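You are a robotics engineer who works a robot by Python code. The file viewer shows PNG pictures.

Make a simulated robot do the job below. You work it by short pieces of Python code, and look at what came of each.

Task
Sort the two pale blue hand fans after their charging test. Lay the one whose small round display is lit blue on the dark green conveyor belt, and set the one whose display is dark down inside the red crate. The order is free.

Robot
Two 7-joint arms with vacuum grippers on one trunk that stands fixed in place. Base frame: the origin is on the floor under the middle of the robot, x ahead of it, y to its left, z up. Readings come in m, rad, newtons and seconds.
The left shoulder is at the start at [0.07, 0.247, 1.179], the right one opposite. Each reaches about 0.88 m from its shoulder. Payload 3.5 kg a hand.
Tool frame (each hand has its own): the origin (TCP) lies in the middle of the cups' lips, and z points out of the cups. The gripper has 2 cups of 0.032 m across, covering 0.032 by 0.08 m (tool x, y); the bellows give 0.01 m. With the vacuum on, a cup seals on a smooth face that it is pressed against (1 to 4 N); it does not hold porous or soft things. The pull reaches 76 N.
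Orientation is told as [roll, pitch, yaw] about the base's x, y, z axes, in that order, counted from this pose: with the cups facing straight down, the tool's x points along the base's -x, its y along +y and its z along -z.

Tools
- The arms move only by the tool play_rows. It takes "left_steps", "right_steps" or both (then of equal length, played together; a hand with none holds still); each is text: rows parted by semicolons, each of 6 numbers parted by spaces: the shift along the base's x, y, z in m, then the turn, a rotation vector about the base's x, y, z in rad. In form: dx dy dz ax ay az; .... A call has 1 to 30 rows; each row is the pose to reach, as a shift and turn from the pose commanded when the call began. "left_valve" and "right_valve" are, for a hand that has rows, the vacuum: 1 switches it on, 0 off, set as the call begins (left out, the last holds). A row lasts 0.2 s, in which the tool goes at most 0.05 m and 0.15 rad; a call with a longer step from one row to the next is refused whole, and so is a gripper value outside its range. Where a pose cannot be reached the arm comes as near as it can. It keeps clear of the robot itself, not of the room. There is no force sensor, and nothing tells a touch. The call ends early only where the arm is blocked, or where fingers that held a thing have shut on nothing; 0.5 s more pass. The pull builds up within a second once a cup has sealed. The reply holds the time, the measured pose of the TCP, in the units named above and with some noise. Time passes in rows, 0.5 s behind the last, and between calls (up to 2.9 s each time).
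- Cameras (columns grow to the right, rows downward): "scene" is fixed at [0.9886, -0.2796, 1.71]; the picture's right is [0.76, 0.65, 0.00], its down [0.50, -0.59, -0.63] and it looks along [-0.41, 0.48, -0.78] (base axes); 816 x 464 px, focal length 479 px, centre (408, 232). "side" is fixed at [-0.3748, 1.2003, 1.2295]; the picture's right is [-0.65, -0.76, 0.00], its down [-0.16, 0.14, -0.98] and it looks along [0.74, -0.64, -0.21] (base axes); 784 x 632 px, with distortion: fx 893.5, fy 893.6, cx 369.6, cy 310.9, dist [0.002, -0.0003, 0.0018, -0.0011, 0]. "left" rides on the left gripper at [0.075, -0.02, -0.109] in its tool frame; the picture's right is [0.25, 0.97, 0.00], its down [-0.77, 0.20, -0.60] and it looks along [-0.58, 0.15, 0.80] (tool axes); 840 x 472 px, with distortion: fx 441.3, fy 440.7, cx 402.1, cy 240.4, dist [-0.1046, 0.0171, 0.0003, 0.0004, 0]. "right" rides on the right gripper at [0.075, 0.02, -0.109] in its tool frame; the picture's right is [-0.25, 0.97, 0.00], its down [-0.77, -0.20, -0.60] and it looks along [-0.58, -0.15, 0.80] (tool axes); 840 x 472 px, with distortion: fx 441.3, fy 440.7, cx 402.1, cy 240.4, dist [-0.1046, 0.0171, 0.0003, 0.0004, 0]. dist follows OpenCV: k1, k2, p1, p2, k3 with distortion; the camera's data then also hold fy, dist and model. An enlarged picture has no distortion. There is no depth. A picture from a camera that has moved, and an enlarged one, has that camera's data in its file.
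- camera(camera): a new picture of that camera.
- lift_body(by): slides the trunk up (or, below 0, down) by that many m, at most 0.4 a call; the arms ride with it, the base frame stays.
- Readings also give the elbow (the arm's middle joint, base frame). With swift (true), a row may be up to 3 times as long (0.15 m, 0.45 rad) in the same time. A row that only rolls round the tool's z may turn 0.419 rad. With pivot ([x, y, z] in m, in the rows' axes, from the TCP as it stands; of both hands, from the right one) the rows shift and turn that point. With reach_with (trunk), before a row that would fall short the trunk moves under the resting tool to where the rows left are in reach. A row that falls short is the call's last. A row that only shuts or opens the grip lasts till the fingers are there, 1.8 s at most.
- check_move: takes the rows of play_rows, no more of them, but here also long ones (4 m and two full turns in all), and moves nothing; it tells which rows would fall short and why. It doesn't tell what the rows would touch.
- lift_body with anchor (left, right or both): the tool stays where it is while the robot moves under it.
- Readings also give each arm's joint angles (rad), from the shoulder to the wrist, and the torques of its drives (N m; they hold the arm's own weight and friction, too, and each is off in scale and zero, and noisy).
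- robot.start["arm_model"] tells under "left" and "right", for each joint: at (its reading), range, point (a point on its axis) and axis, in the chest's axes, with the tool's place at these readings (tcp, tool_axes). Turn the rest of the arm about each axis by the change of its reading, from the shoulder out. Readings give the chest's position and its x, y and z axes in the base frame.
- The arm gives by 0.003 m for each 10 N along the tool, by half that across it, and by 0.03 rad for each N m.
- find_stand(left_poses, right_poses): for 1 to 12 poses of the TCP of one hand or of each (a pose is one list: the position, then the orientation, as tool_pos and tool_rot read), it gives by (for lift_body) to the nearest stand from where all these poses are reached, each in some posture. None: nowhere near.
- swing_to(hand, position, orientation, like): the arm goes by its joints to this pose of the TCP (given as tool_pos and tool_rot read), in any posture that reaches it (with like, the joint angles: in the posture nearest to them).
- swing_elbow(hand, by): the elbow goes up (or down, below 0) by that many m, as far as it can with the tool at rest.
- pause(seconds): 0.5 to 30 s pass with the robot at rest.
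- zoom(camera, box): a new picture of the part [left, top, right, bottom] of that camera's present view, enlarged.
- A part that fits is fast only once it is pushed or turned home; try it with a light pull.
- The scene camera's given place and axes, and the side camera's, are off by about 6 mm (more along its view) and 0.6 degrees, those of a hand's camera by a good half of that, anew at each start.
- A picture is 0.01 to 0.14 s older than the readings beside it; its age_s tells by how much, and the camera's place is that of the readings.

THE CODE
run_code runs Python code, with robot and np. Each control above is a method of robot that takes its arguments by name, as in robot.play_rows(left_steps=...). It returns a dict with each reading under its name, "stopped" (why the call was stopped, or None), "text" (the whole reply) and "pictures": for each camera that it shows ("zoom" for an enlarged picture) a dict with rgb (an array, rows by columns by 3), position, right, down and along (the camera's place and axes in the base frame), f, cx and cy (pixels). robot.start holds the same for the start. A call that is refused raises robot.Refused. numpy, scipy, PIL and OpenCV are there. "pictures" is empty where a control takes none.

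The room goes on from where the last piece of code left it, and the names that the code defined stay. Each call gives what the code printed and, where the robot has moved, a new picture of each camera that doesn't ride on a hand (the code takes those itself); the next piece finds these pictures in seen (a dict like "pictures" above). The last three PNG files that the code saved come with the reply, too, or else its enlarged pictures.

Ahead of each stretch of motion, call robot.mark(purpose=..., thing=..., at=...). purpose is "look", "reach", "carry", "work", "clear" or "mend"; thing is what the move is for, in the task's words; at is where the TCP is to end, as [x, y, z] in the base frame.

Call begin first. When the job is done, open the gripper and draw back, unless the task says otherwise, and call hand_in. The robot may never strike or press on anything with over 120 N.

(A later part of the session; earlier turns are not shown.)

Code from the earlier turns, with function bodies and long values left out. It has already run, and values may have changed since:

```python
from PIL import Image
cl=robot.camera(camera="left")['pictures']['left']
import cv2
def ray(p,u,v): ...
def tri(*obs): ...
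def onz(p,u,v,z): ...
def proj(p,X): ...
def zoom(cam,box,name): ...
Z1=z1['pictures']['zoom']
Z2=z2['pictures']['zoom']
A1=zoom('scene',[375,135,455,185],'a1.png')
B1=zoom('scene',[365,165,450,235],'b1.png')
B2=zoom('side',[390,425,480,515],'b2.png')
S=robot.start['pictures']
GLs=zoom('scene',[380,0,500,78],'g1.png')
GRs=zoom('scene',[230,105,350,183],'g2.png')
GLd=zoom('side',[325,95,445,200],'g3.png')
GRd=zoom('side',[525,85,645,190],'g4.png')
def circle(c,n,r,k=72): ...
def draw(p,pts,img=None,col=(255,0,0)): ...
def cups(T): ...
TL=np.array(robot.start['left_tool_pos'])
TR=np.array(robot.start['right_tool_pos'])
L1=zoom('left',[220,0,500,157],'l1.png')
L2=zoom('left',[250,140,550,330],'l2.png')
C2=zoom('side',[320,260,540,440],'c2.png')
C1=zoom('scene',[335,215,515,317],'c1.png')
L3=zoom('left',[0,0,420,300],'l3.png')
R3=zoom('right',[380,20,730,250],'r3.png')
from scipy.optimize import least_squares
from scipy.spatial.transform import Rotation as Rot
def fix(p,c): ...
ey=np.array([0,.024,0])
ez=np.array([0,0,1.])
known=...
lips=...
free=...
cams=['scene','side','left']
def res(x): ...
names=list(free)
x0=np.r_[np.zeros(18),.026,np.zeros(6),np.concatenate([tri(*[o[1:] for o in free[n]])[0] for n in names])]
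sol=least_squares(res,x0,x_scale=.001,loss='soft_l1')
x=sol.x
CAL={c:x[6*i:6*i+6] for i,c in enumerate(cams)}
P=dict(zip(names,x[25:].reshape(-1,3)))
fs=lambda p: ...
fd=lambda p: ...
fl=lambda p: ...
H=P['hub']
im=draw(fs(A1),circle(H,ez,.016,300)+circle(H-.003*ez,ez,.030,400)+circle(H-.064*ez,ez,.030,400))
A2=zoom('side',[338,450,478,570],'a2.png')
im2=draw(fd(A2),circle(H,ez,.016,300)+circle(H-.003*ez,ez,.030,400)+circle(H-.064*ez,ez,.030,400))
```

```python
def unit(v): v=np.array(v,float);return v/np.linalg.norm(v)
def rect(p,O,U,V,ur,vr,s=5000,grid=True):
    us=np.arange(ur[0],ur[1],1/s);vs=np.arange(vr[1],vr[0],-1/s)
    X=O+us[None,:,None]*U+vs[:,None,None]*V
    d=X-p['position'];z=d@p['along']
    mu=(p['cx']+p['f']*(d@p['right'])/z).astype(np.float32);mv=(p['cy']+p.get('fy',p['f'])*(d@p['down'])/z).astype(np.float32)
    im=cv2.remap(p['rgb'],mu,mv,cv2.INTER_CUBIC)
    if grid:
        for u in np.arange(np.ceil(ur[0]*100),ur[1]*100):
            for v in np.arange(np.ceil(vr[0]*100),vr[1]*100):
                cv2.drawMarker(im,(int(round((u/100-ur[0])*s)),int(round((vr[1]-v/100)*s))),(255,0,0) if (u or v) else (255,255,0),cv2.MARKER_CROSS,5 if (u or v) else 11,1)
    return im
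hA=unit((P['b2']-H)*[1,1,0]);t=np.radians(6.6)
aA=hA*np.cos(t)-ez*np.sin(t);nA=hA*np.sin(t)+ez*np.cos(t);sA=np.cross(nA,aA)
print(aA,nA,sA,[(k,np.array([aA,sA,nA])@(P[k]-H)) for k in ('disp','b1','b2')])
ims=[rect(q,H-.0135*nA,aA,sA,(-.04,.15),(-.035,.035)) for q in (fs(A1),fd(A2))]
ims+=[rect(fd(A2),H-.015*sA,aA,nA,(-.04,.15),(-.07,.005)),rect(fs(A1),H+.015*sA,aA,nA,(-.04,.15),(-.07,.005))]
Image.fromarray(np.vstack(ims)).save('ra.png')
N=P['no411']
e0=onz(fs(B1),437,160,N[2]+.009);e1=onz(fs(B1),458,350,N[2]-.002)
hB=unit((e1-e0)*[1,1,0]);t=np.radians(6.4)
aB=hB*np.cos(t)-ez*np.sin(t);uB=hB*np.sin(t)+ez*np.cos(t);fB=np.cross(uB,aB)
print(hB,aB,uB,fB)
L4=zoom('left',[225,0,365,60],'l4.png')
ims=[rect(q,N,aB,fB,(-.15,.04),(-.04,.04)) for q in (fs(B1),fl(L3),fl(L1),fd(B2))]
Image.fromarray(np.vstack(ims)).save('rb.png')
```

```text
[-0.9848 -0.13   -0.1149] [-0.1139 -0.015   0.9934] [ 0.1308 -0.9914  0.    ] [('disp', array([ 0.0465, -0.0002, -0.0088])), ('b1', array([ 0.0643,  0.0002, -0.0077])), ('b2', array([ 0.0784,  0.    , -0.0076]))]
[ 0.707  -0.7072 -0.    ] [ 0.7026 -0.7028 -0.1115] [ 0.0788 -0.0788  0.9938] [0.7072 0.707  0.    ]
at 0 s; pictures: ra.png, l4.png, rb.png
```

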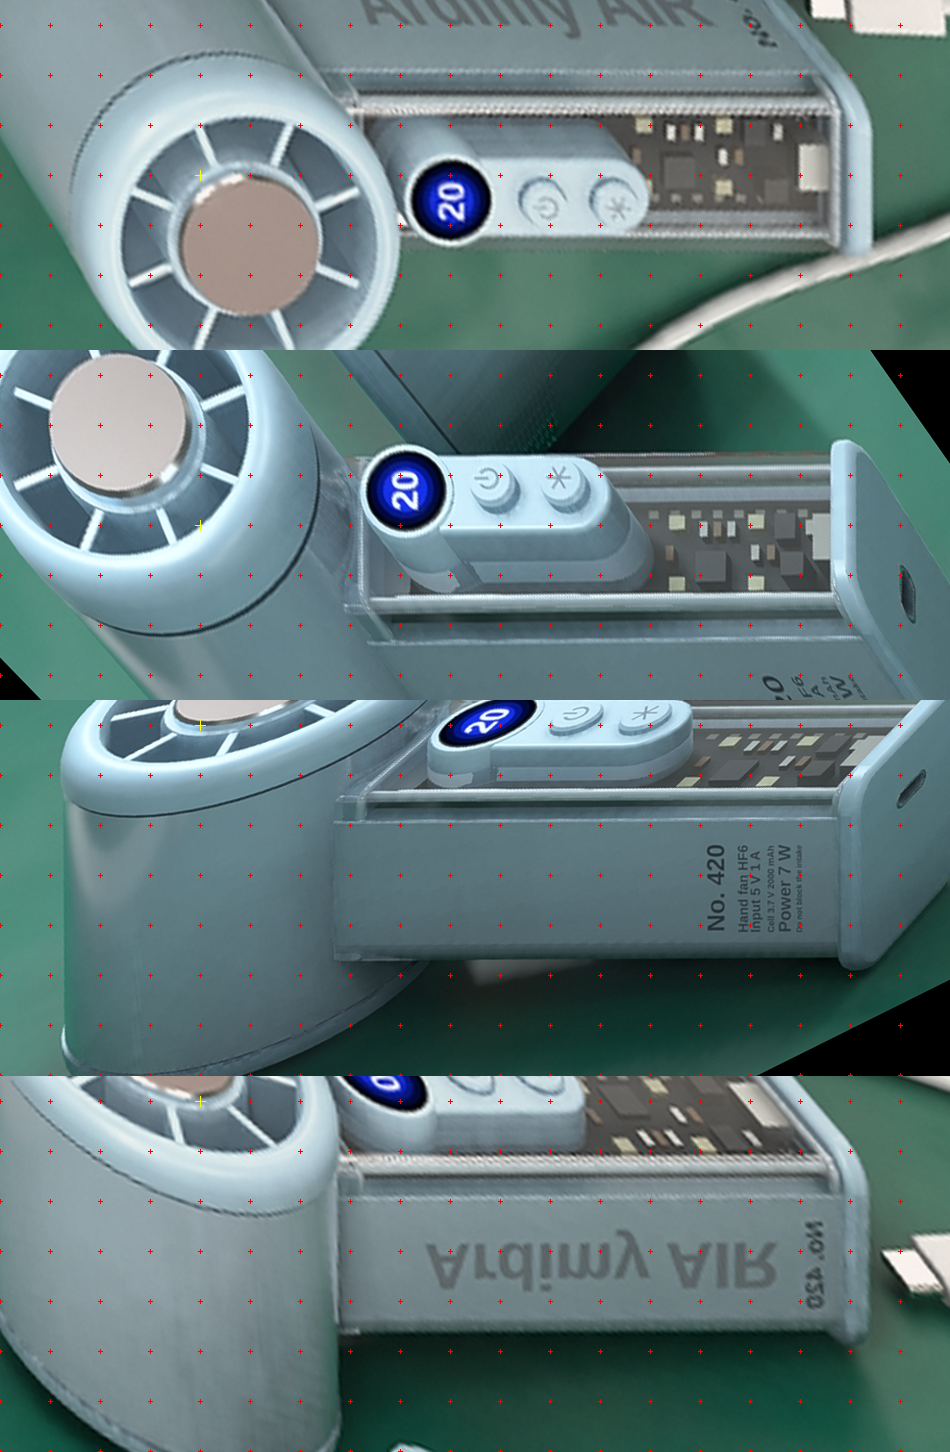

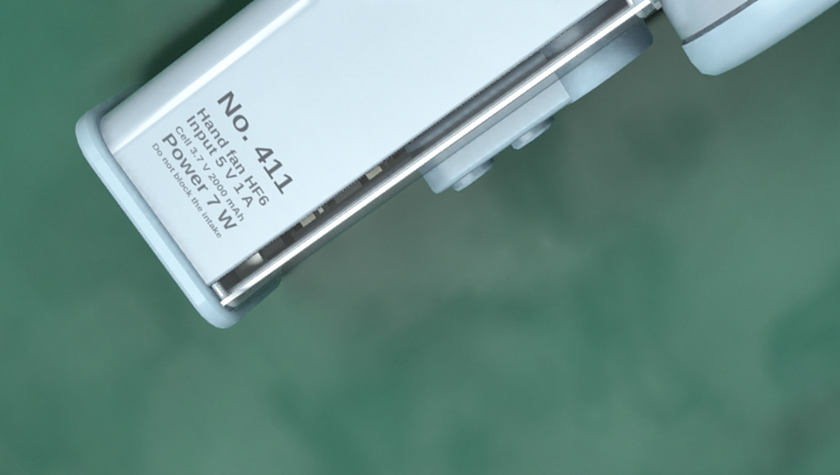

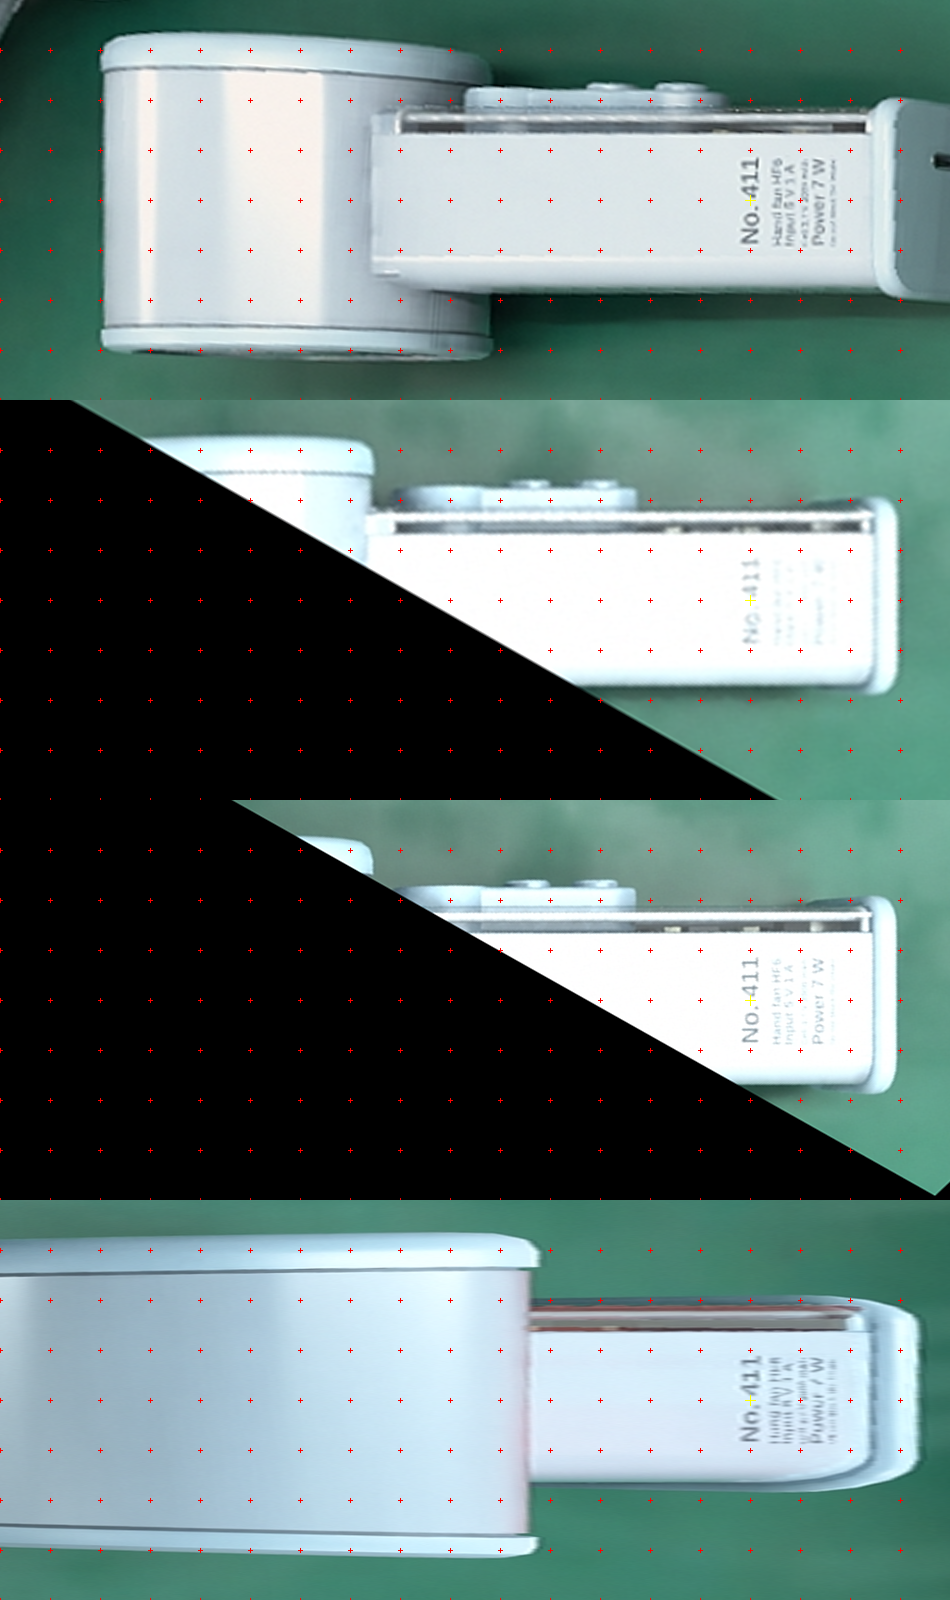

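```python
print(tri((fs(C1),588.3,343.5),(R3,468.5,312.2)), tri((fs(C1),307.5,356.5),(R3,311.5,204.5)))
cc=np.array([.7375,.092,0]);lc=unit([.684,-.729,0]);wc=np.cross(ez,lc)
C3=zoom('scene',[335,220,545,464],'c3.png')
L5=zoom('left',[0,60,240,370],'l5.png')
for z in np.arange(.748,.775,.002):
    a=rect(fs(C3),cc+z*ez,lc,wc,(.05,.17),(-.06,.11),2000,False).astype(float);b=rect(fl(L3),cc+z*ez,lc,wc,(.05,.17),(-.06,.11),2000,False).astype(float)
    print(round(z,3),np.corrcoef((a[...,0]>np.percentile(a[...,0],33)).ravel(),(b[...,0]>np.percentile(b[...,0],33)).ravel())[0,1])
Image.fromarray(np.hstack([rect(q,cc+.762*ez,lc,wc,(-.22,.22),(-.16,.16),1800,True) for q in (fs(C3),fl(L3))])).save('rc.png')
Image.fromarray(np.hstack([rect(q,np.array([0,0,.75]),np.array([1.,0,0]),np.array([0,1.,0]),(0,1),(.1,1.1),800,False) for q in (fs(S['scene']),fd(S['side']))])).save('rt.png')
```

```text
(array([0.7085, 0.2637, 0.7651]), [0.002696734822233631, 0.0026967348222335613]) (array([0.6036, 0.1654, 0.765 ]), [0.0026031226687056033, 0.002603122668705586])
0.748 0.03541422063116654
0.75 0.06024284388427019
0.752 0.127232882448677
0.754 0.23327815577648645
0.756 0.3307322682622605
0.758 0.42632326138628024
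0.76 0.5276447194985137
0.762 0.6215735637963252
0.764 0.4553457600925282
0.766 0.3277309310723368
0.768 0.2080390089699158
0.77 0.08609808997271677
0.772 -0.00866387317802948
0.774 0.026228055273141346
at 0 s; pictures: l5.png, rc.png, rt.png
```

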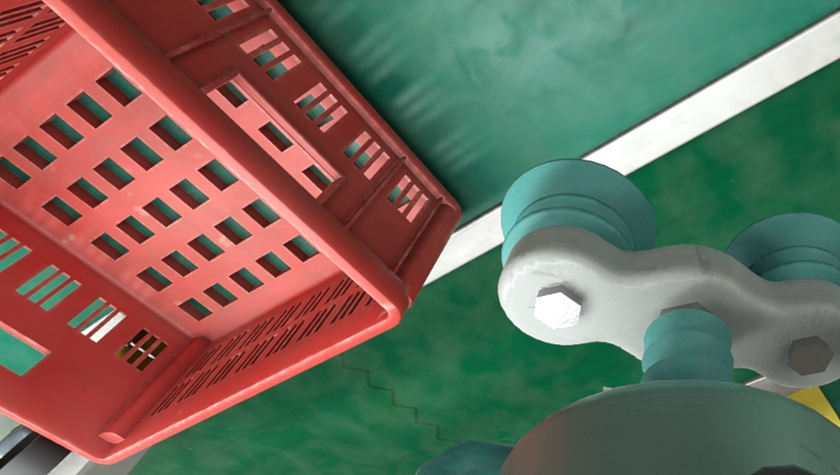

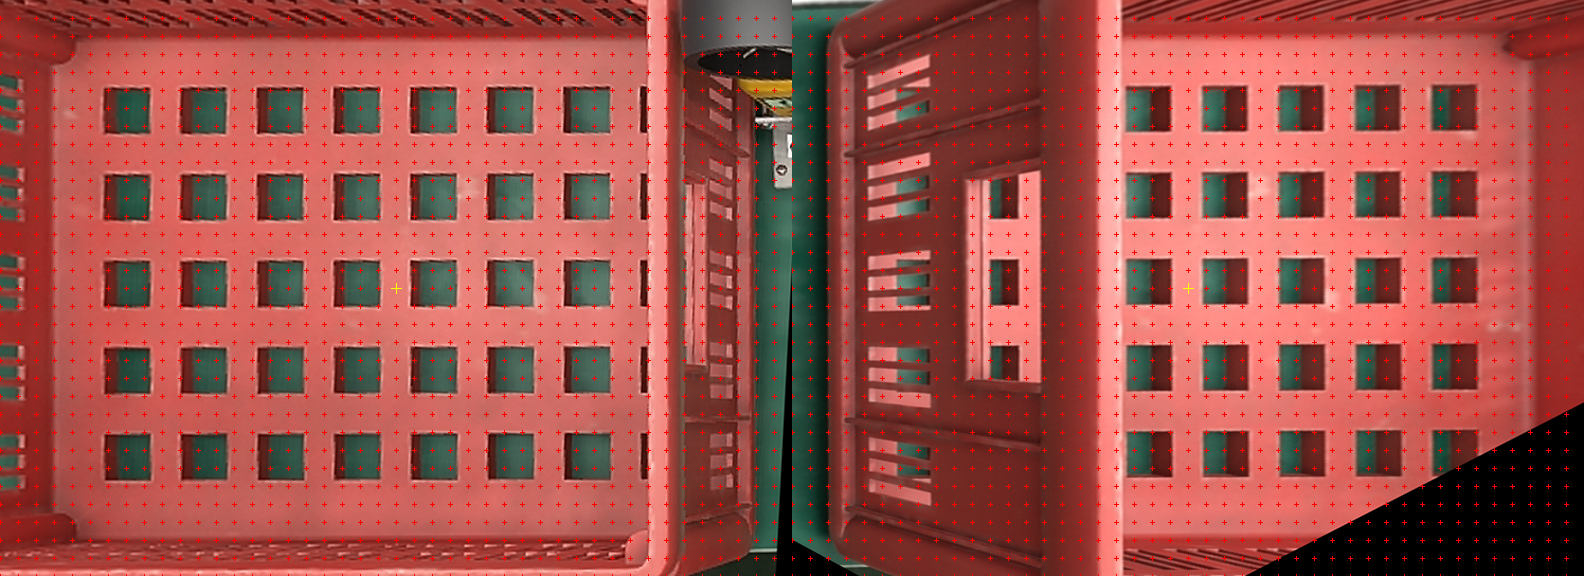

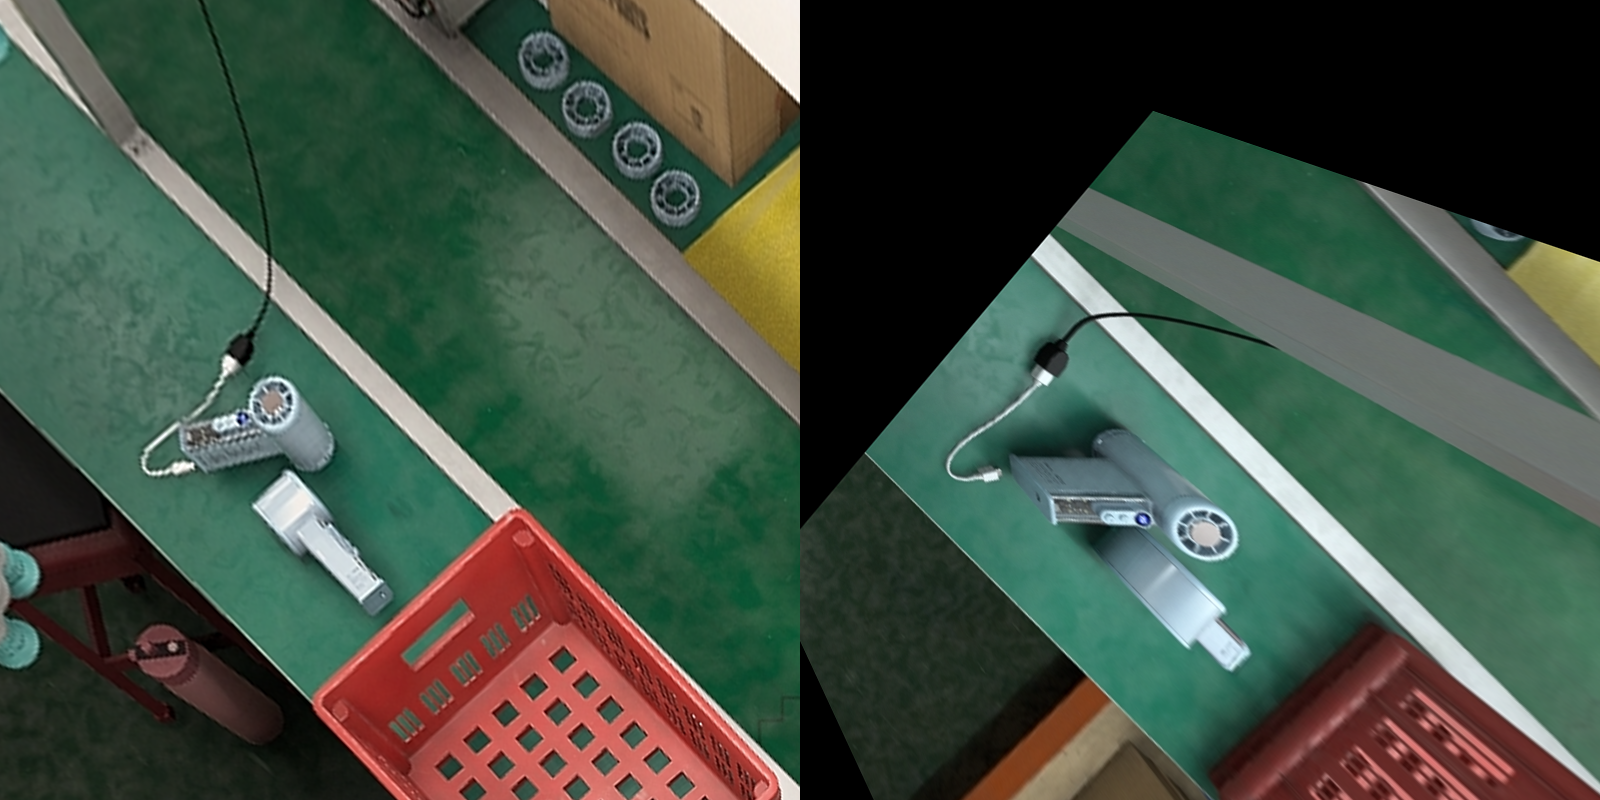

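```python
lb=unit([.8612,-.8609,0]);wb=np.cross(ez,lb)
def cross2(o1,o2):
    (a,d),(b,e)=ray(*o1),ray(*o2);M=np.array([wb,ez]);t=np.linalg.solve(np.array([M@d,-M@e]).T,M@(b-a));return M@(a+t[0]*d)
print('beam',cross2((fs(S['scene']),700,150),(fd(S['side']),220,63)))
print('belt w',np.array([.6498,.4713,0])@wb,np.array([.9155,.6618,0])@wb)
Sb=zoom('scene',[465,110,620,260],'sb.png');Lb=zoom('left',[400,20,720,190],'lb.png')
from scipy.ndimage import gaussian_filter as gf
for z in np.arange(.736,.764,.002):
    o=np.array([.56,.66,z]);ims=[rect(q,o,lb,wb,(-.07,.07),(-.045,.045),2000,False).astype(float)[...,1] for q in (fs(Sb),fl(Lb))]
    ims=[gf(i,2)-gf(i,14) for i in ims];print(round(z,3),round(np.corrcoef(ims[0].ravel(),ims[1].ravel())[0,1],3),end='; ')
print()
# black lead: match scene points to the side polyline
side_poly=np.array([(315,579),(275,575),(240,557),(215,532),(193,499),(114,288),(95,200),(78,122)],float)
sp=np.concatenate([np.linspace(a,b,40) for a,b in zip(side_poly[:-1],side_poly[1:])])
for uv in ((460,127),(480,105),(500,65),(515,25),(523,3)):
    r=[tri((fs(S['scene']),*uv),(fd(S['side']),*s)) for s in sp];print(min(r,key=lambda a:a[1][0]))
R0=np.diag([-1.,1,-1])
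def frame(n,yaw):
    # tool z along -n, tool y as near to the yawed +y as can be; returns the turn from the straight-down pose
    z=-unit(n);y=np.array([-np.sin(yaw),np.cos(yaw),0]);y=unit(y-z*(y@z));x=np.cross(y,z)
    return Rot.from_matrix(np.array([x,y,z]).T@R0.T)
GB=N-.028*aB+.0008*fB;RB=frame(uB,np.radians(45))
print(GB,RB.as_euler('xyz'))
for dy,l0,w0 in ((0,-.05,.01),(-45,-.045,-.015),(-90,-.055,-.024)):
    p=cc+l0*lc+w0*wc+ez*(GB[2]+.012);R=Rot.from_euler('z',dy,degrees=True)*RB
    poses=[list(GB)+list(RB.as_euler('xyz')),list(p)+list(R.as_euler('xyz')),list(p+.2*ez)+list(R.as_euler('xyz'))]
    print(dy,p,robot.find_stand(left_poses=[[float(a) for a in q] for q in poses])['text'])
```

```text
beam [0.9119 1.3101]
belt w 0.7927154123403383 1.1152882577229384
0.736 0.282; 0.738 0.291; 0.74 0.313; 0.742 0.36; 0.744 0.381; 0.746 0.309; 0.748 0.264; 0.75 0.246; 0.752 0.229; 0.754 0.175; 0.756 0.104; 0.758 0.049; 0.76 0.029; 0.762 0.034; 0.764 0.063; 
(array([0.3547, 0.7298, 0.7758]), [2.3960467186589817e-05, 2.3960467186453326e-05])
(array([0.3865, 0.7769, 0.8454]), [0.00010870213280037479, 0.00010870213280006697])
(array([0.4119, 0.8097, 0.9715]), [0.0009010228723328887, 0.0009010228723327406])
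(array([0.4213, 0.8385, 1.0791]), [3.8370524216397315e-05, 3.8370524216362776e-05])
(array([0.429 , 0.845 , 1.1367]), [0.00027951759814664226, 0.0002795175981465216])
[0.4436 0.3789 0.7888] [ 0.1117 -0.      0.7854]
0 [0.7106 0.1353 0.8008] by: None
-45 [0.6958 0.1146 0.8008] by: None
-90 [0.6824 0.1157 0.8008] by: 0.0
at 0 s; pictures: scene, side, sb.png, lb.png
```

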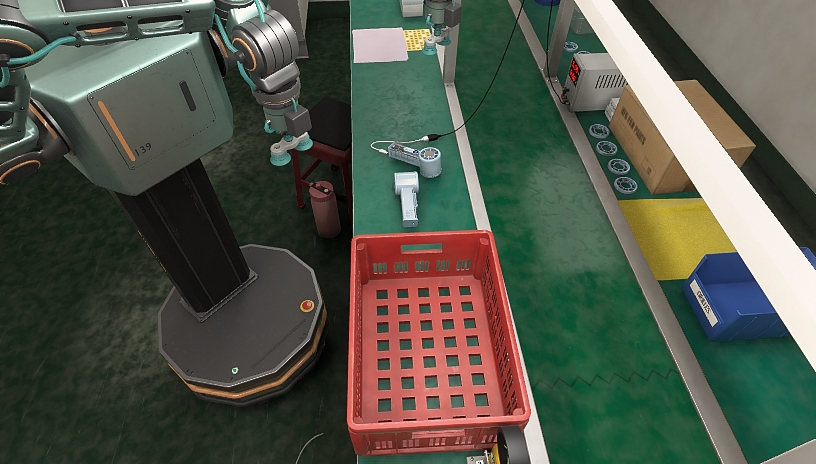

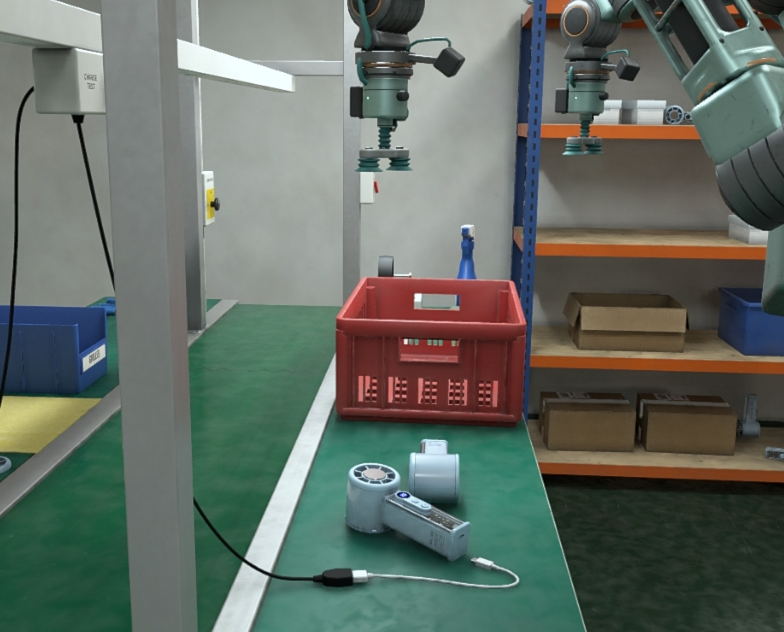

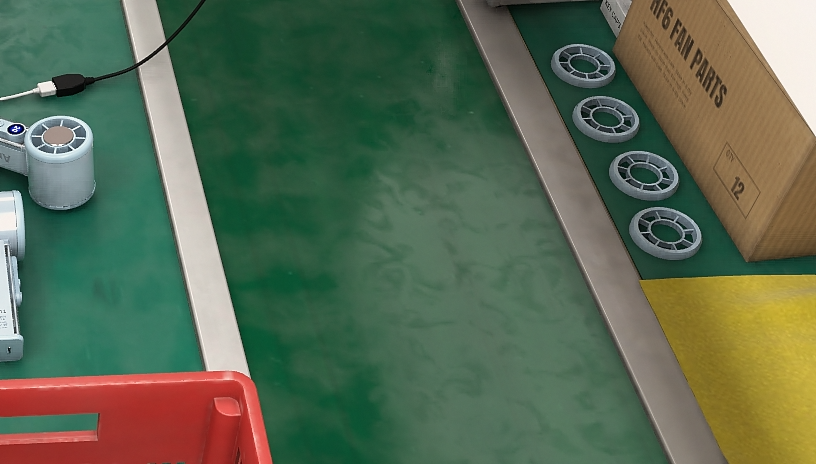

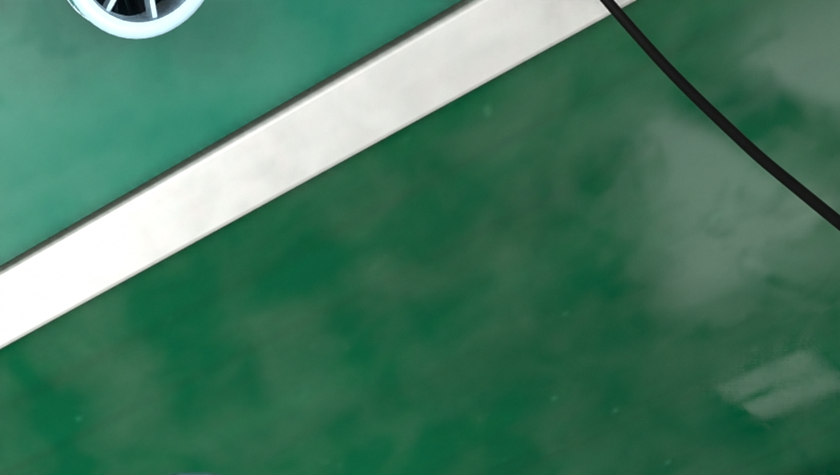

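```python
from scipy.spatial.transform import Slerp
from scipy.interpolate import CubicSpline
cur={'left':[TL.copy(),Rot.identity()],'right':[TR.copy(),Rot.identity()]}
def rows(poses,hand='left'):
    p0,r0=cur[hand]
    return '; '.join(' '.join('%.5f'%a for a in np.r_[p-p0,(r*r0.inv()).as_rotvec()]) for p,r in poses)
Rz=lambda d:Rot.from_euler('z',d,degrees=True)
for dy,l0,w0 in ((-75,-.065,-.02),(-45,-.055,-.005)):
    PB=cc+l0*lc+w0*wc+ez*(GB[2]+.012);RPB=Rz(dy)*RB
    path=[(GB+.06*uB,RB),(GB,RB),(GB+.21*ez,Rz(dy/4)*RB),((GB+PB)/2+.21*ez,Rz(dy/2)*RB),(PB+.2*ez,RPB),(PB+.1*ez,RPB),(PB,RPB)]
    print(PB);print(robot.check_move(left_steps=rows(path))['text'])
```

```text
[0.6784 0.1257 0.8008]
every row is in reach
[0.6962 0.1287 0.8008]
left hand would fall short: row 7 (row 7: the arm would meet the other arm; short by 0.04 m and 0.0 rad; another posture of the arm reaches the last pose; with reach_with the robot looks for a place from which the rows are in reach)
at 0 s; pictures: scene, side
```

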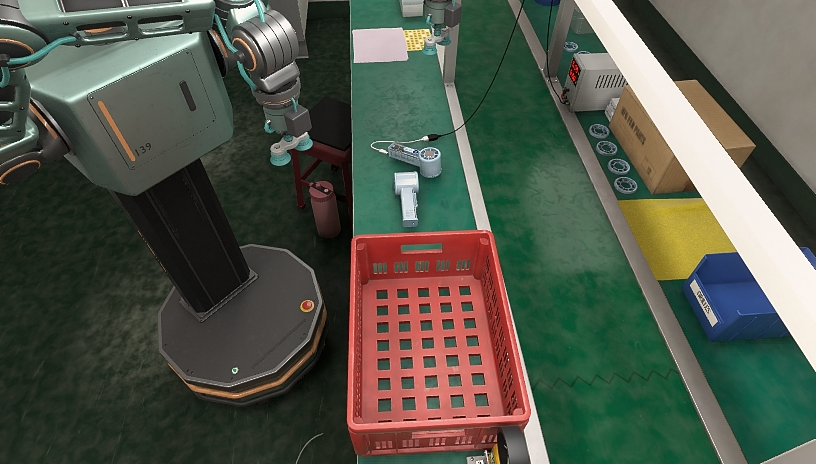

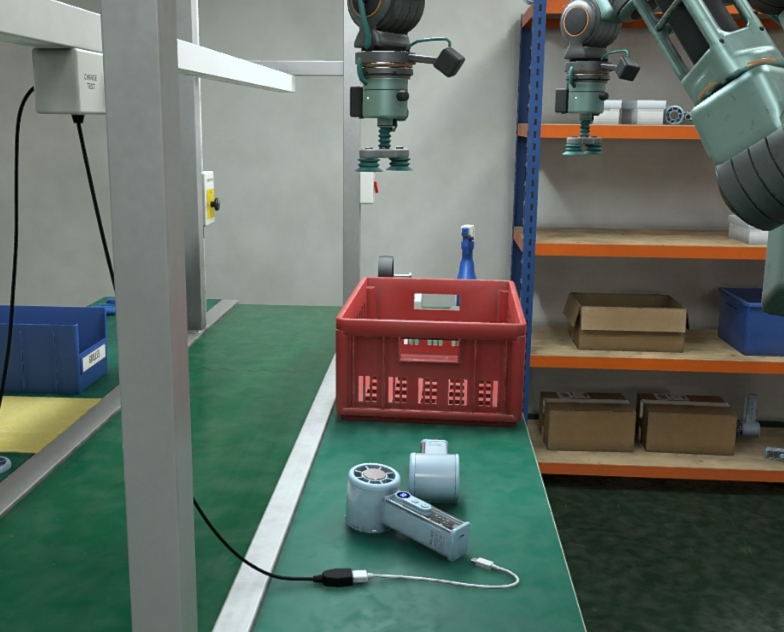

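```python
def ease(n,a=.3,b=.35):
    t=np.linspace(0,1,2001);v=np.ones_like(t)
    if a: v=np.minimum(v,np.sin(np.pi/2*np.clip(t/a,0,1)))
    if b: v=np.minimum(v,np.sin(np.pi/2*np.clip((1-t)/b,0,1)))
    s=np.cumsum(v);s=(s-s[0])/(s[-1]-s[0]);return np.interp(np.arange(1,n+1)/n,t,s)
def plan(pts,R1,n,rs=(0,1),hand='left',blend=.05,a=.3,b=.35,start=None):
    p0,r0=start or cur[hand];W=[p0]+[np.array(p,float) for p in pts];D=[W[0]]
    for i in range(1,len(W)-1):
        bl=blend[i-1] if np.ndim(blend) else blend
        l1=np.linalg.norm(W[i]-W[i-1]);l2=np.linalg.norm(W[i+1]-W[i])
        A=W[i]+unit(W[i-1]-W[i])*min(bl,l1*(.9 if i==1 else .5));B=W[i]+unit(W[i+1]-W[i])*min(bl,l2*(.9 if i==len(W)-2 else .5))
        D+=[(1-t)**2*A+2*t*(1-t)*W[i]+t*t*B for t in np.linspace(0,1,30)]
    D=np.array(D+[W[-1]]);L=np.r_[0,np.cumsum(np.linalg.norm(np.diff(D,axis=0),axis=1))]
    sl=Slerp([0,1],Rot.concatenate([r0,R1]));out=[]
    for s in ease(n,a,b):
        k=np.clip((s-rs[0])/(rs[1]-rs[0]),0,1);k=.5*k+.5*k*k*(3-2*k)
        out.append((np.array([np.interp(s*L[-1],L,D[:,j]) for j in range(3)]),sl(float(np.clip(k,0,1)))))
    al=[(p0,r0)]+out
    print('len %.3f max step %.3f turn %.3f'%(L[-1],max(np.linalg.norm(x[0]-y[0]) for x,y in zip(al,al[1:])),max((x[1]*y[1].inv()).magnitude() for x,y in zip(al,al[1:]))))
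    return out
def play(poses,valve=None,right=None):
    global last
    kw={'left_steps':rows(poses)}
    if valve is not None: kw['left_valve']=valve
    if right: kw['right_steps']=rows(right,'right')
    last=robot.play_rows(**kw);print(last['text'])
    if last['stopped']: print('STOPPED',last['stopped']);cur['left']=[np.array(last['left_tool_pos']),Rot.from_euler('xyz',last['left_tool_rot'])]
    else:
        cur['left']=[poses[-1][0].copy(),poses[-1][1]]
        if right: cur['right']=list(right[-1])
    return last
pre=GB+.03*uB
pl=plan([GB+.12*uB,pre],RB,13,rs=(0,.9),blend=.08)
robot.mark(purpose='reach',thing='the hand fan whose display is dark',at=[float(a) for a in GB])
play(pl);print('aim',pre,RB.as_euler('xyz'))
V1=robot.camera(camera='left')['pictures']['left'];r1=last
def lipsat(T,R): return circle(T+R.apply(ey),R.apply(ez),.016,300)+circle(T-R.apply(ey),R.apply(ez),.016,300)
Image.fromarray(draw(fl(V1),lipsat(GB,RB)+circle(H,nA,.014,200))).save('v1.png')
Tm=np.array(last['left_tool_pos']);Rm=Rot.from_euler('xyz',last['left_tool_rot'])
S1=zoom('scene',[345,135,485,235],'s1.png');D1=zoom('side',[360,390,500,510],'d1.png')
import os;os.remove('s1.png');os.remove('d1.png')
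Image.fromarray(draw(fs(S1),lipsat(Tm,Rm))).save('s1o.png');Image.fromarray(draw(fd(D1),lipsat(Tm,Rm))).save('d1o.png')
```

```text
len 0.377 max step 0.038 turn 0.110
time_s: 3.0
left_tool_pos: [0.4432, 0.3744, 0.818]
left_tool_rot: [0.114, -0.001, 0.787]
left_joint angles: [1.957, -0.168, -0.599, 1.93, -0.531, -0.166, 0.737]
left_joint torques: [19.32, -1.63, -1.65, -2.9, 0.11, -0.45, -0.12]
left_elbow: [0.4069, 0.2038, 1.2907]
right_tool_pos: [0.4554, 0.0632, 1.1802]
right_tool_rot: [0.0, 0.0, 0.001]
right_joint angles: [2.471, -0.117, 1.187, 1.452, 1.178, -0.946, 0.014]
right_joint torques: [15.56, 8.04, 4.45, -5.51, -0.1, -0.1, -0.23]
right_elbow: [0.2968, -0.1765, 1.4483]
left joints allow a turn about the tool's z of: [2.269, -2.443]
trunk travel left (down, up): [-0.675, 0.165]
chest position: [0.0009, 0.0005, 1.1788]
chest axes: [[1.0, 0.0, -0.0001], [0.0, 1.0, -0.0002], [0.0001, 0.0002, 1.0]]
aim [0.4459 0.3765 0.8186] [ 0.1117 -0.      0.7854]
at 3 s; pictures: scene, side, v1.png, s1o.png, d1o.png
```

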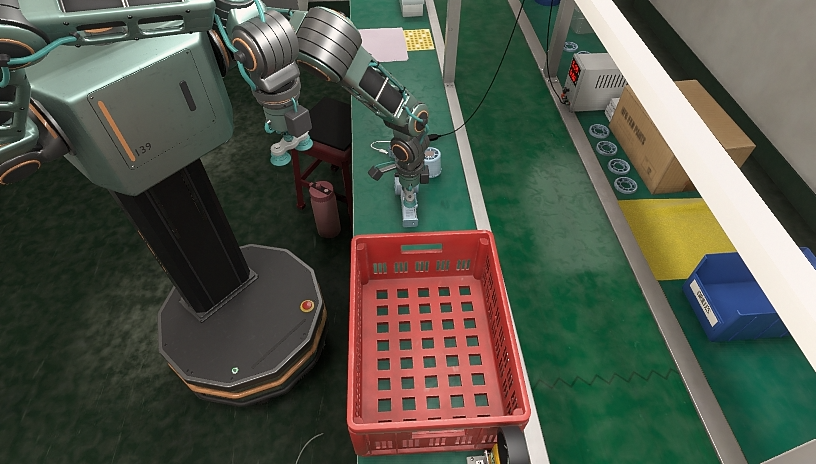

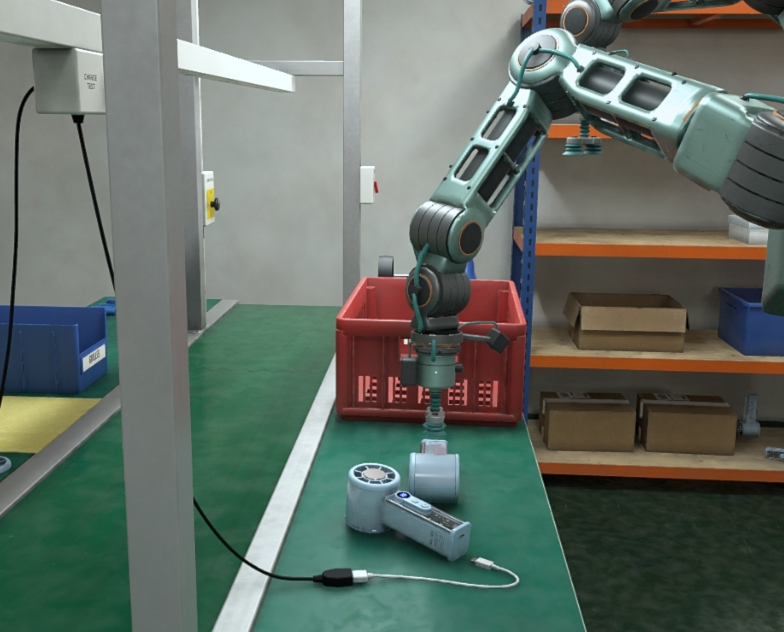

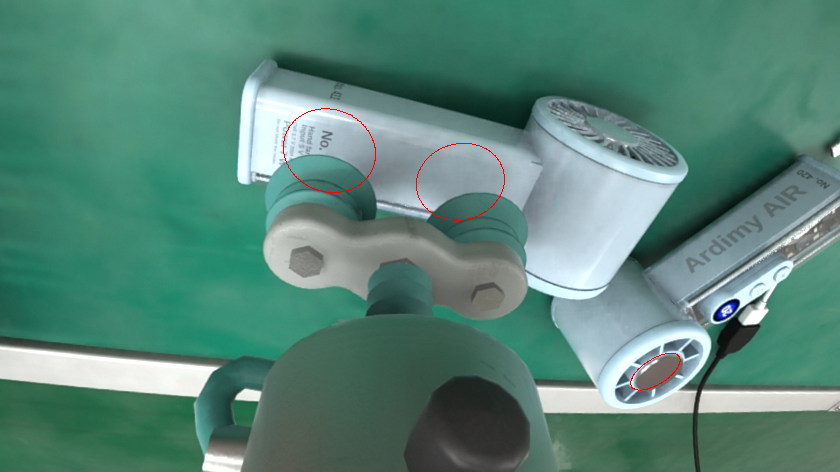

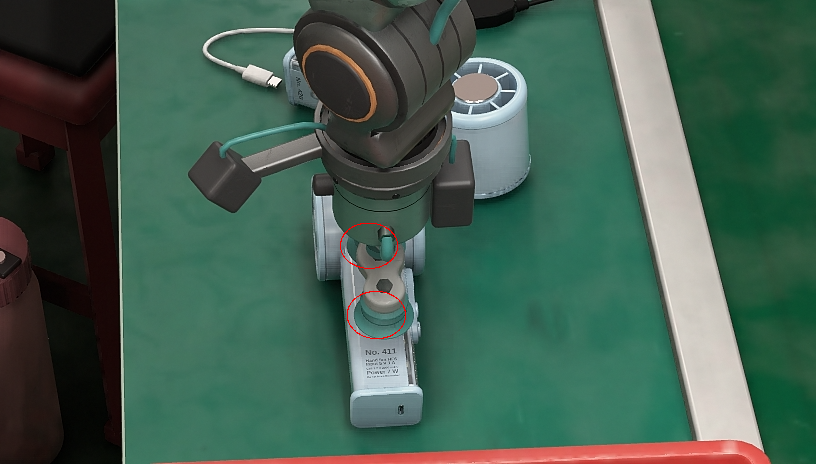

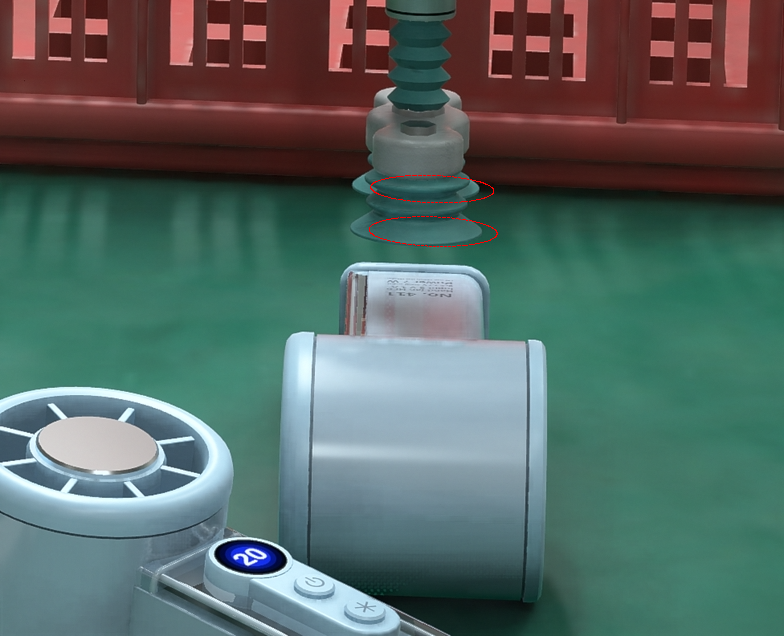

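```python
Rc0=np.array([cl['right'],cl['down'],cl['along']]).T
Rs0=Rot.from_euler('xyz',robot.start['left_tool_rot']).as_matrix()
Rtc=Rs0.T@Rc0; ptc=Rs0.T@(cl['position']-TL)
def tcp_from(p):
    R=np.array([p['right'],p['down'],p['along']]).T@Rtc.T
    return p['position']-R@ptc,Rot.from_matrix(R)
rr=robot.camera(camera='left');print(rr['text'],rr.keys())
for p in (V1,rr['pictures']['left']):
    T,R=tcp_from(p);print(T,R.as_euler('xyz'))
V2=zoom('left',[590,290,800,420],'v2.png')
V3=zoom('left',[220,50,560,240],'v3.png')
Image.fromarray(draw(fl(V2),circle(H,nA,.014,300)+[P['disp'],P['b1']])).save('v2.png')
Image.fromarray(rect(fl(V3),GB,aB,fB,(-.07,.07),(-.04,.04))).save('v3.png')
print(proj(fl(V2),H))
```

```text
taken dict_keys(['stopped', 'text', 'taken', 'pictures'])
[0.4456 0.3788 0.8193] [ 0.1126 -0.0017  0.7891]
[0.4456 0.3788 0.8193] [ 0.1126 -0.0017  0.7891]
[252.5784 276.0909]
at 3 s; pictures: v2.png, v3.png
```

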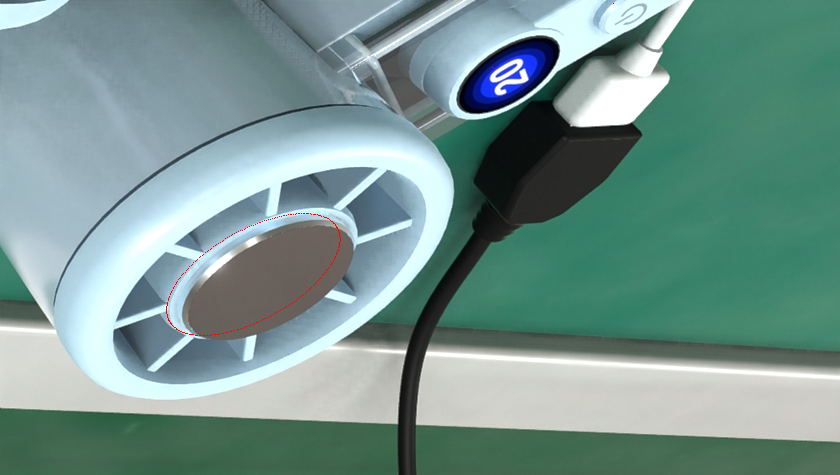

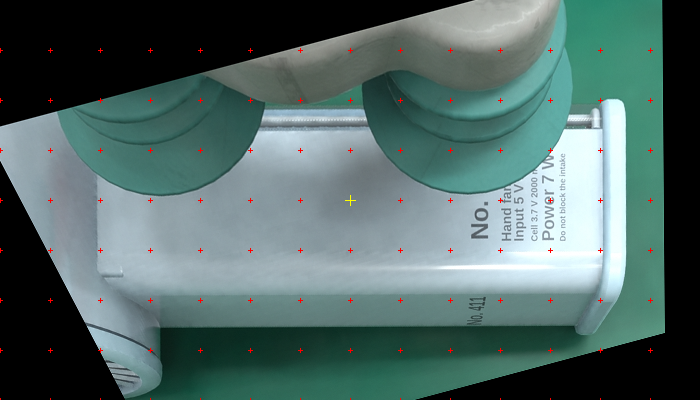

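```python
pl=plan([GB-.004*uB],RB,4,a=.25,b=.6)
play(pl,valve=1);print('aim',cur['left'][0])
V=robot.camera(camera='left')['pictures']['left'];T,R=tcp_from(V);print(T,R.as_euler('xyz'))
Image.fromarray(V['rgb']).save('v1.png');VB0=V
D2=zoom('side',[360,360,500,510],'d2.png');S2=zoom('scene',[365,165,455,235],'s2.png')
```

```text
len 0.034 max step 0.012 turn 0.000
time_s: 4.1
left_tool_pos: [0.4424, 0.3772, 0.7877]
left_tool_rot: [0.115, -0.001, 0.787]
left_joint angles: [1.873, -0.152, -0.593, 1.88, -0.527, -0.126, 0.756]
left_joint torques: [-16.03, 5.13, 11.17, 3.37, -0.58, -0.89, -0.05]
left_elbow: [0.4177, 0.2128, 1.2596]
right_tool_pos: [0.4544, 0.0611, 1.1799]
right_tool_rot: [0.001, 0.0, 0.001]
right_joint angles: [2.47, -0.117, 1.189, 1.456, 1.178, -0.942, 0.016]
right_joint torques: [15.15, 9.06, 4.18, -5.43, -0.19, -0.01, -0.13]
right_elbow: [0.2975, -0.176, 1.4482]
left joints allow a turn about the tool's z of: [1.745, -2.443]
trunk travel left (down, up): [-0.675, 0.165]
chest position: [-0.0012, -0.0023, 1.1806]
chest axes: [[1.0, -0.0002, 0.0009], [0.0002, 1.0, 0.0015], [-0.0009, -0.0015, 1.0]]
aim [0.4433 0.3792 0.7848]
[0.4423 0.3798 0.7887] [ 0.1167 -0.0018  0.7894]
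at 4 s; pictures: scene, side, v1.png, d2.png, s2.png
```

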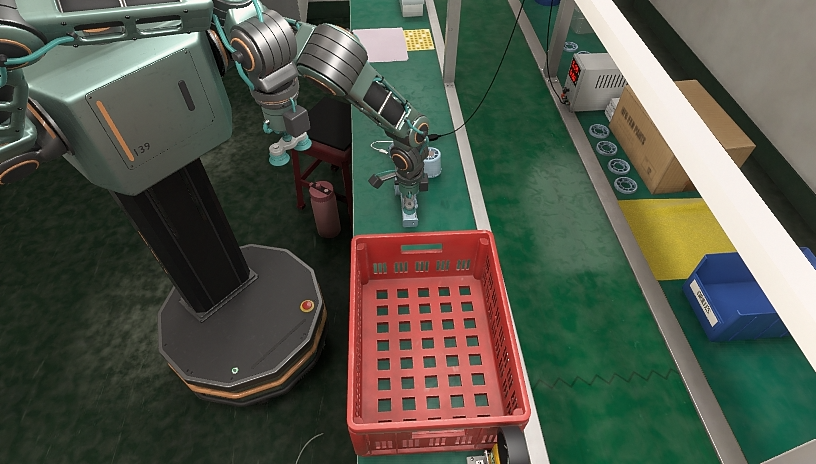

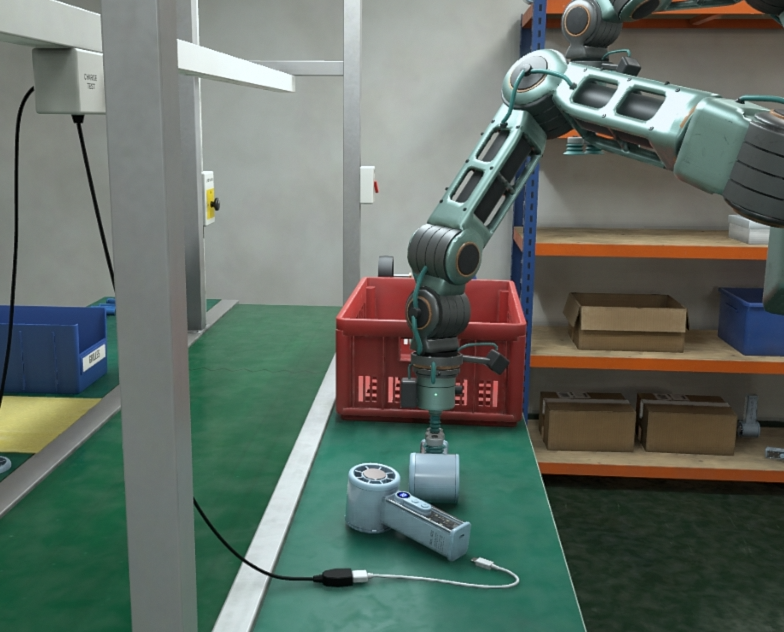

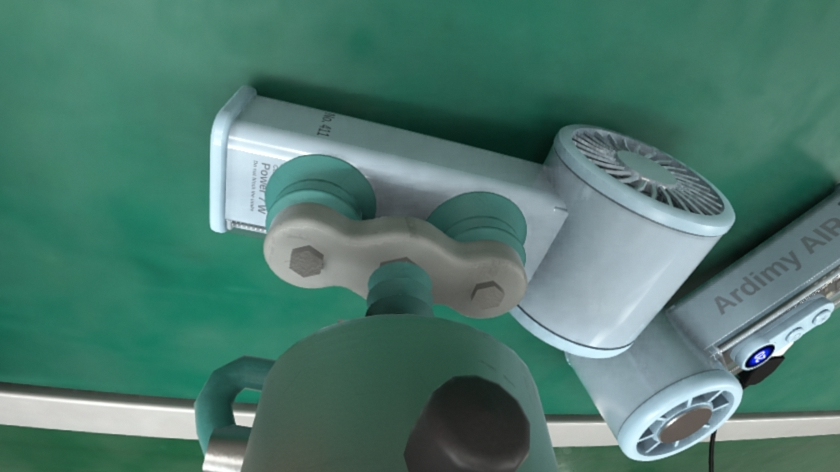

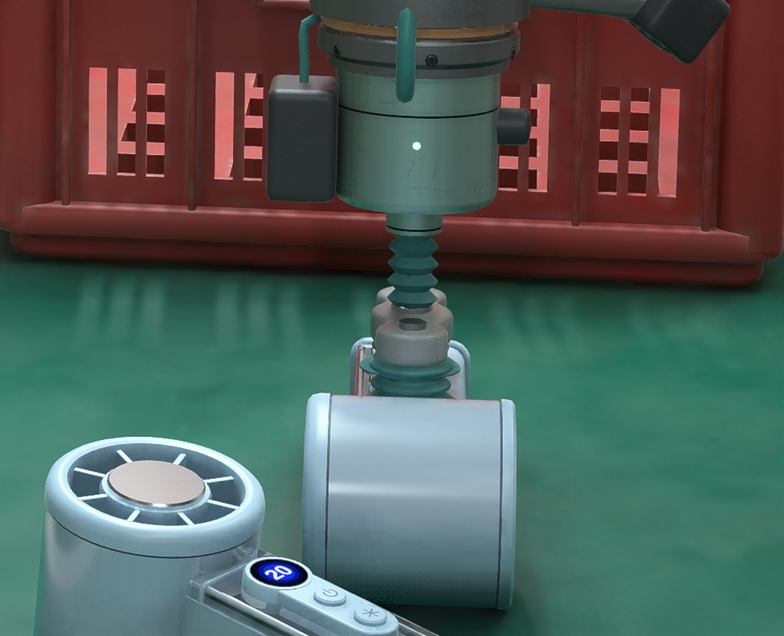

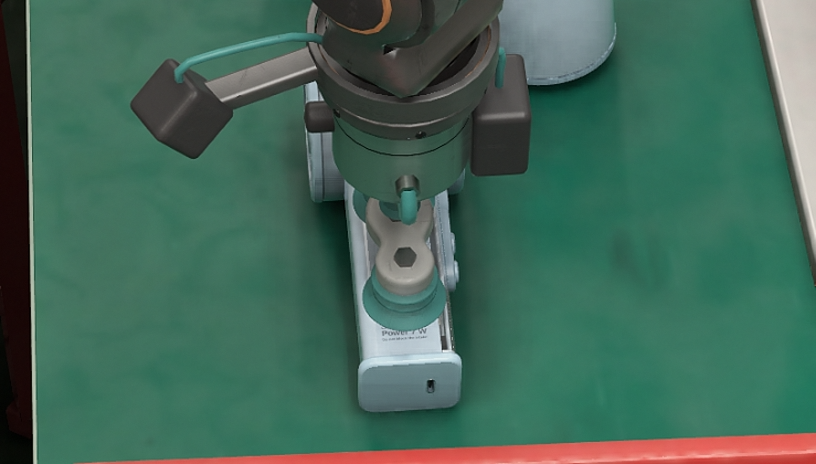

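```python
AM=robot.start['arm_model']['left']
def fk(r):
    q=np.array(r['left_joint angles']);pts=np.array(AM['point']);ax=np.array(AM['axis']);tcp=np.array(AM['tcp'])
    for i in range(7):
        R=Rot.from_rotvec(ax[i]*(q[i]-AM['at'][i]));o=pts[i].copy()
        pts[i+1:]=R.apply(pts[i+1:]-o)+o if i<6 else pts[i+1:]
        if i<6: ax[i+1:]=R.apply(ax[i+1:])
        tcp=R.apply(tcp-o)+o
    J=np.array([np.r_[np.cross(a,tcp-p),a] for a,p in zip(ax,pts)])
    return tcp,J
r2=last
tcp,J=fk(r2);dt=np.array(r2['left_joint torques'])-np.array(r1['left_joint torques'])
F,*_=np.linalg.lstsq(-J[:,:3],dt,rcond=None);print(tcp,fk(r1)[0],F,dt,-J[:,:3]@F);print(J)
```

```text
[ 0.4427  0.3783 -0.3932] [ 0.4447  0.3755 -0.3613] [ 8.2439 -6.3897 86.4719] [-35.35   6.76  12.82   6.27  -0.69  -0.44   0.07] [-35.4877   5.9512  12.7351   6.4442  -0.1157  -0.2317  -0.    ]
[[ 0.3933 -0.      0.3729  0.     -1.     -0.0001]
 [-0.1257  0.2389 -0.0392 -0.2977 -0.0001  0.9546]
 [-0.0208 -0.4809 -0.1808 -0.9436  0.1516 -0.2942]
 [-0.4853 -0.0074 -0.0288 -0.0464  0.8196  0.5711]
 [-0.0073  0.2653  0.0216  0.9986  0.0238  0.0471]
 [ 0.1893  0.0065 -0.0149  0.0276 -0.9963 -0.0814]
 [ 0.      0.     -0.      0.0809 -0.079   0.9936]]
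at 4 s; pictures: none, as the robot has not moved
```

```python
dy,l0,w0=-75,-.065,-.02
PB=cc+l0*lc+w0*wc+ez*(GB[2]+.012);RPB=Rz(dy)*RB
robot.mark(purpose='carry',thing='the hand fan whose display is dark',at=[float(a) for a in PB])
play(plan([GB+.05*ez],RB,4,a=.6,b=.3));r3=last
V=robot.camera(camera='left')['pictures']['left'];T,R=tcp_from(V);print(T,R.as_euler('xyz'),cur['left'][0])
Image.fromarray(V['rgb']).save('v1.png');VB1=V
D3=zoom('side',[360,360,500,510],'d2.png')
pl=plan([GB+.225*ez,PB+.213*ez,PB+.02*ez],RPB,22,rs=(.05,.7),blend=[.09,.07],a=.15,b=.3)
for p,r in pl: print(np.round([(p-cc)@lc,(p-cc)@wc,p[2],np.degrees(r.as_euler('xyz')[2])],3))
print(robot.check_move(left_steps=rows(pl+[(PB-.003*ez,RPB)]))['text'])
```

```text
len 0.054 max step 0.020 turn 0.000
time_s: 5.3
left_tool_pos: [0.4398, 0.3769, 0.8381]
left_tool_rot: [0.109, 0.0, 0.787]
left_joint angles: [2.004, -0.178, -0.621, 1.969, -0.55, -0.185, 0.717]
left_joint torques: [-10.75, 4.11, 9.42, 2.31, -0.11, -0.76, -0.05]
left_elbow: [0.4021, 0.2027, 1.3052]
right_tool_pos: [0.4553, 0.0624, 1.1796]
right_tool_rot: [0.0, 0.002, 0.001]
right_joint angles: [2.47, -0.117, 1.187, 1.454, 1.178, -0.944, 0.016]
right_joint torques: [15.21, 8.0, 4.52, -5.61, -0.1, 0.01, -0.01]
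right_elbow: [0.2975, -0.176, 1.4482]
left joints allow a turn about the tool's z of: [2.967, -2.443]
trunk travel left (down, up): [-0.675, 0.165]
chest position: [0.0002, 0.0016, 1.1802]
chest axes: [[1.0, 0.0001, 0.0], [-0.0001, 1.0, 0.0001], [0.0, -0.0001, 1.0]]
[0.4406 0.3806 0.8408] [0.1131 0.0007 0.7883] [0.4436 0.3789 0.8388]
len 0.653 max step 0.035 turn 0.136
[-0.41  -0.018  0.847 45.   ]
[-0.41  -0.018  0.87  45.   ]
[-0.41  -0.018  0.903 41.63 ]
[-0.41  -0.018  0.938 36.583]
[-0.401 -0.018  0.973 30.455]
[-0.378 -0.018  0.999 23.514]
[-0.345 -0.018  1.012 16.022]
[-0.31  -0.019  1.014  8.241]
[-0.274 -0.019  1.014  0.436]
[-0.239 -0.019  1.014 -7.13 ]
[ -0.203  -0.019   1.014 -14.196]
[ -0.168  -0.019   1.014 -20.498]
[ -0.132  -0.02    1.014 -25.774]
[ -0.098  -0.02    1.007 -29.759]
[ -0.073  -0.02    0.983 -30.   ]
[ -0.065  -0.02    0.948 -30.   ]
[ -0.065  -0.02    0.914 -30.   ]
[ -0.065  -0.02    0.883 -30.   ]
[ -0.065  -0.02    0.857 -30.   ]
[ -0.065  -0.02    0.837 -30.   ]
[ -0.065  -0.02    0.825 -30.   ]
[ -0.065  -0.02    0.821 -30.   ]
every row is in reach
at 5 s; pictures: scene, side, v1.png, d2.png
```

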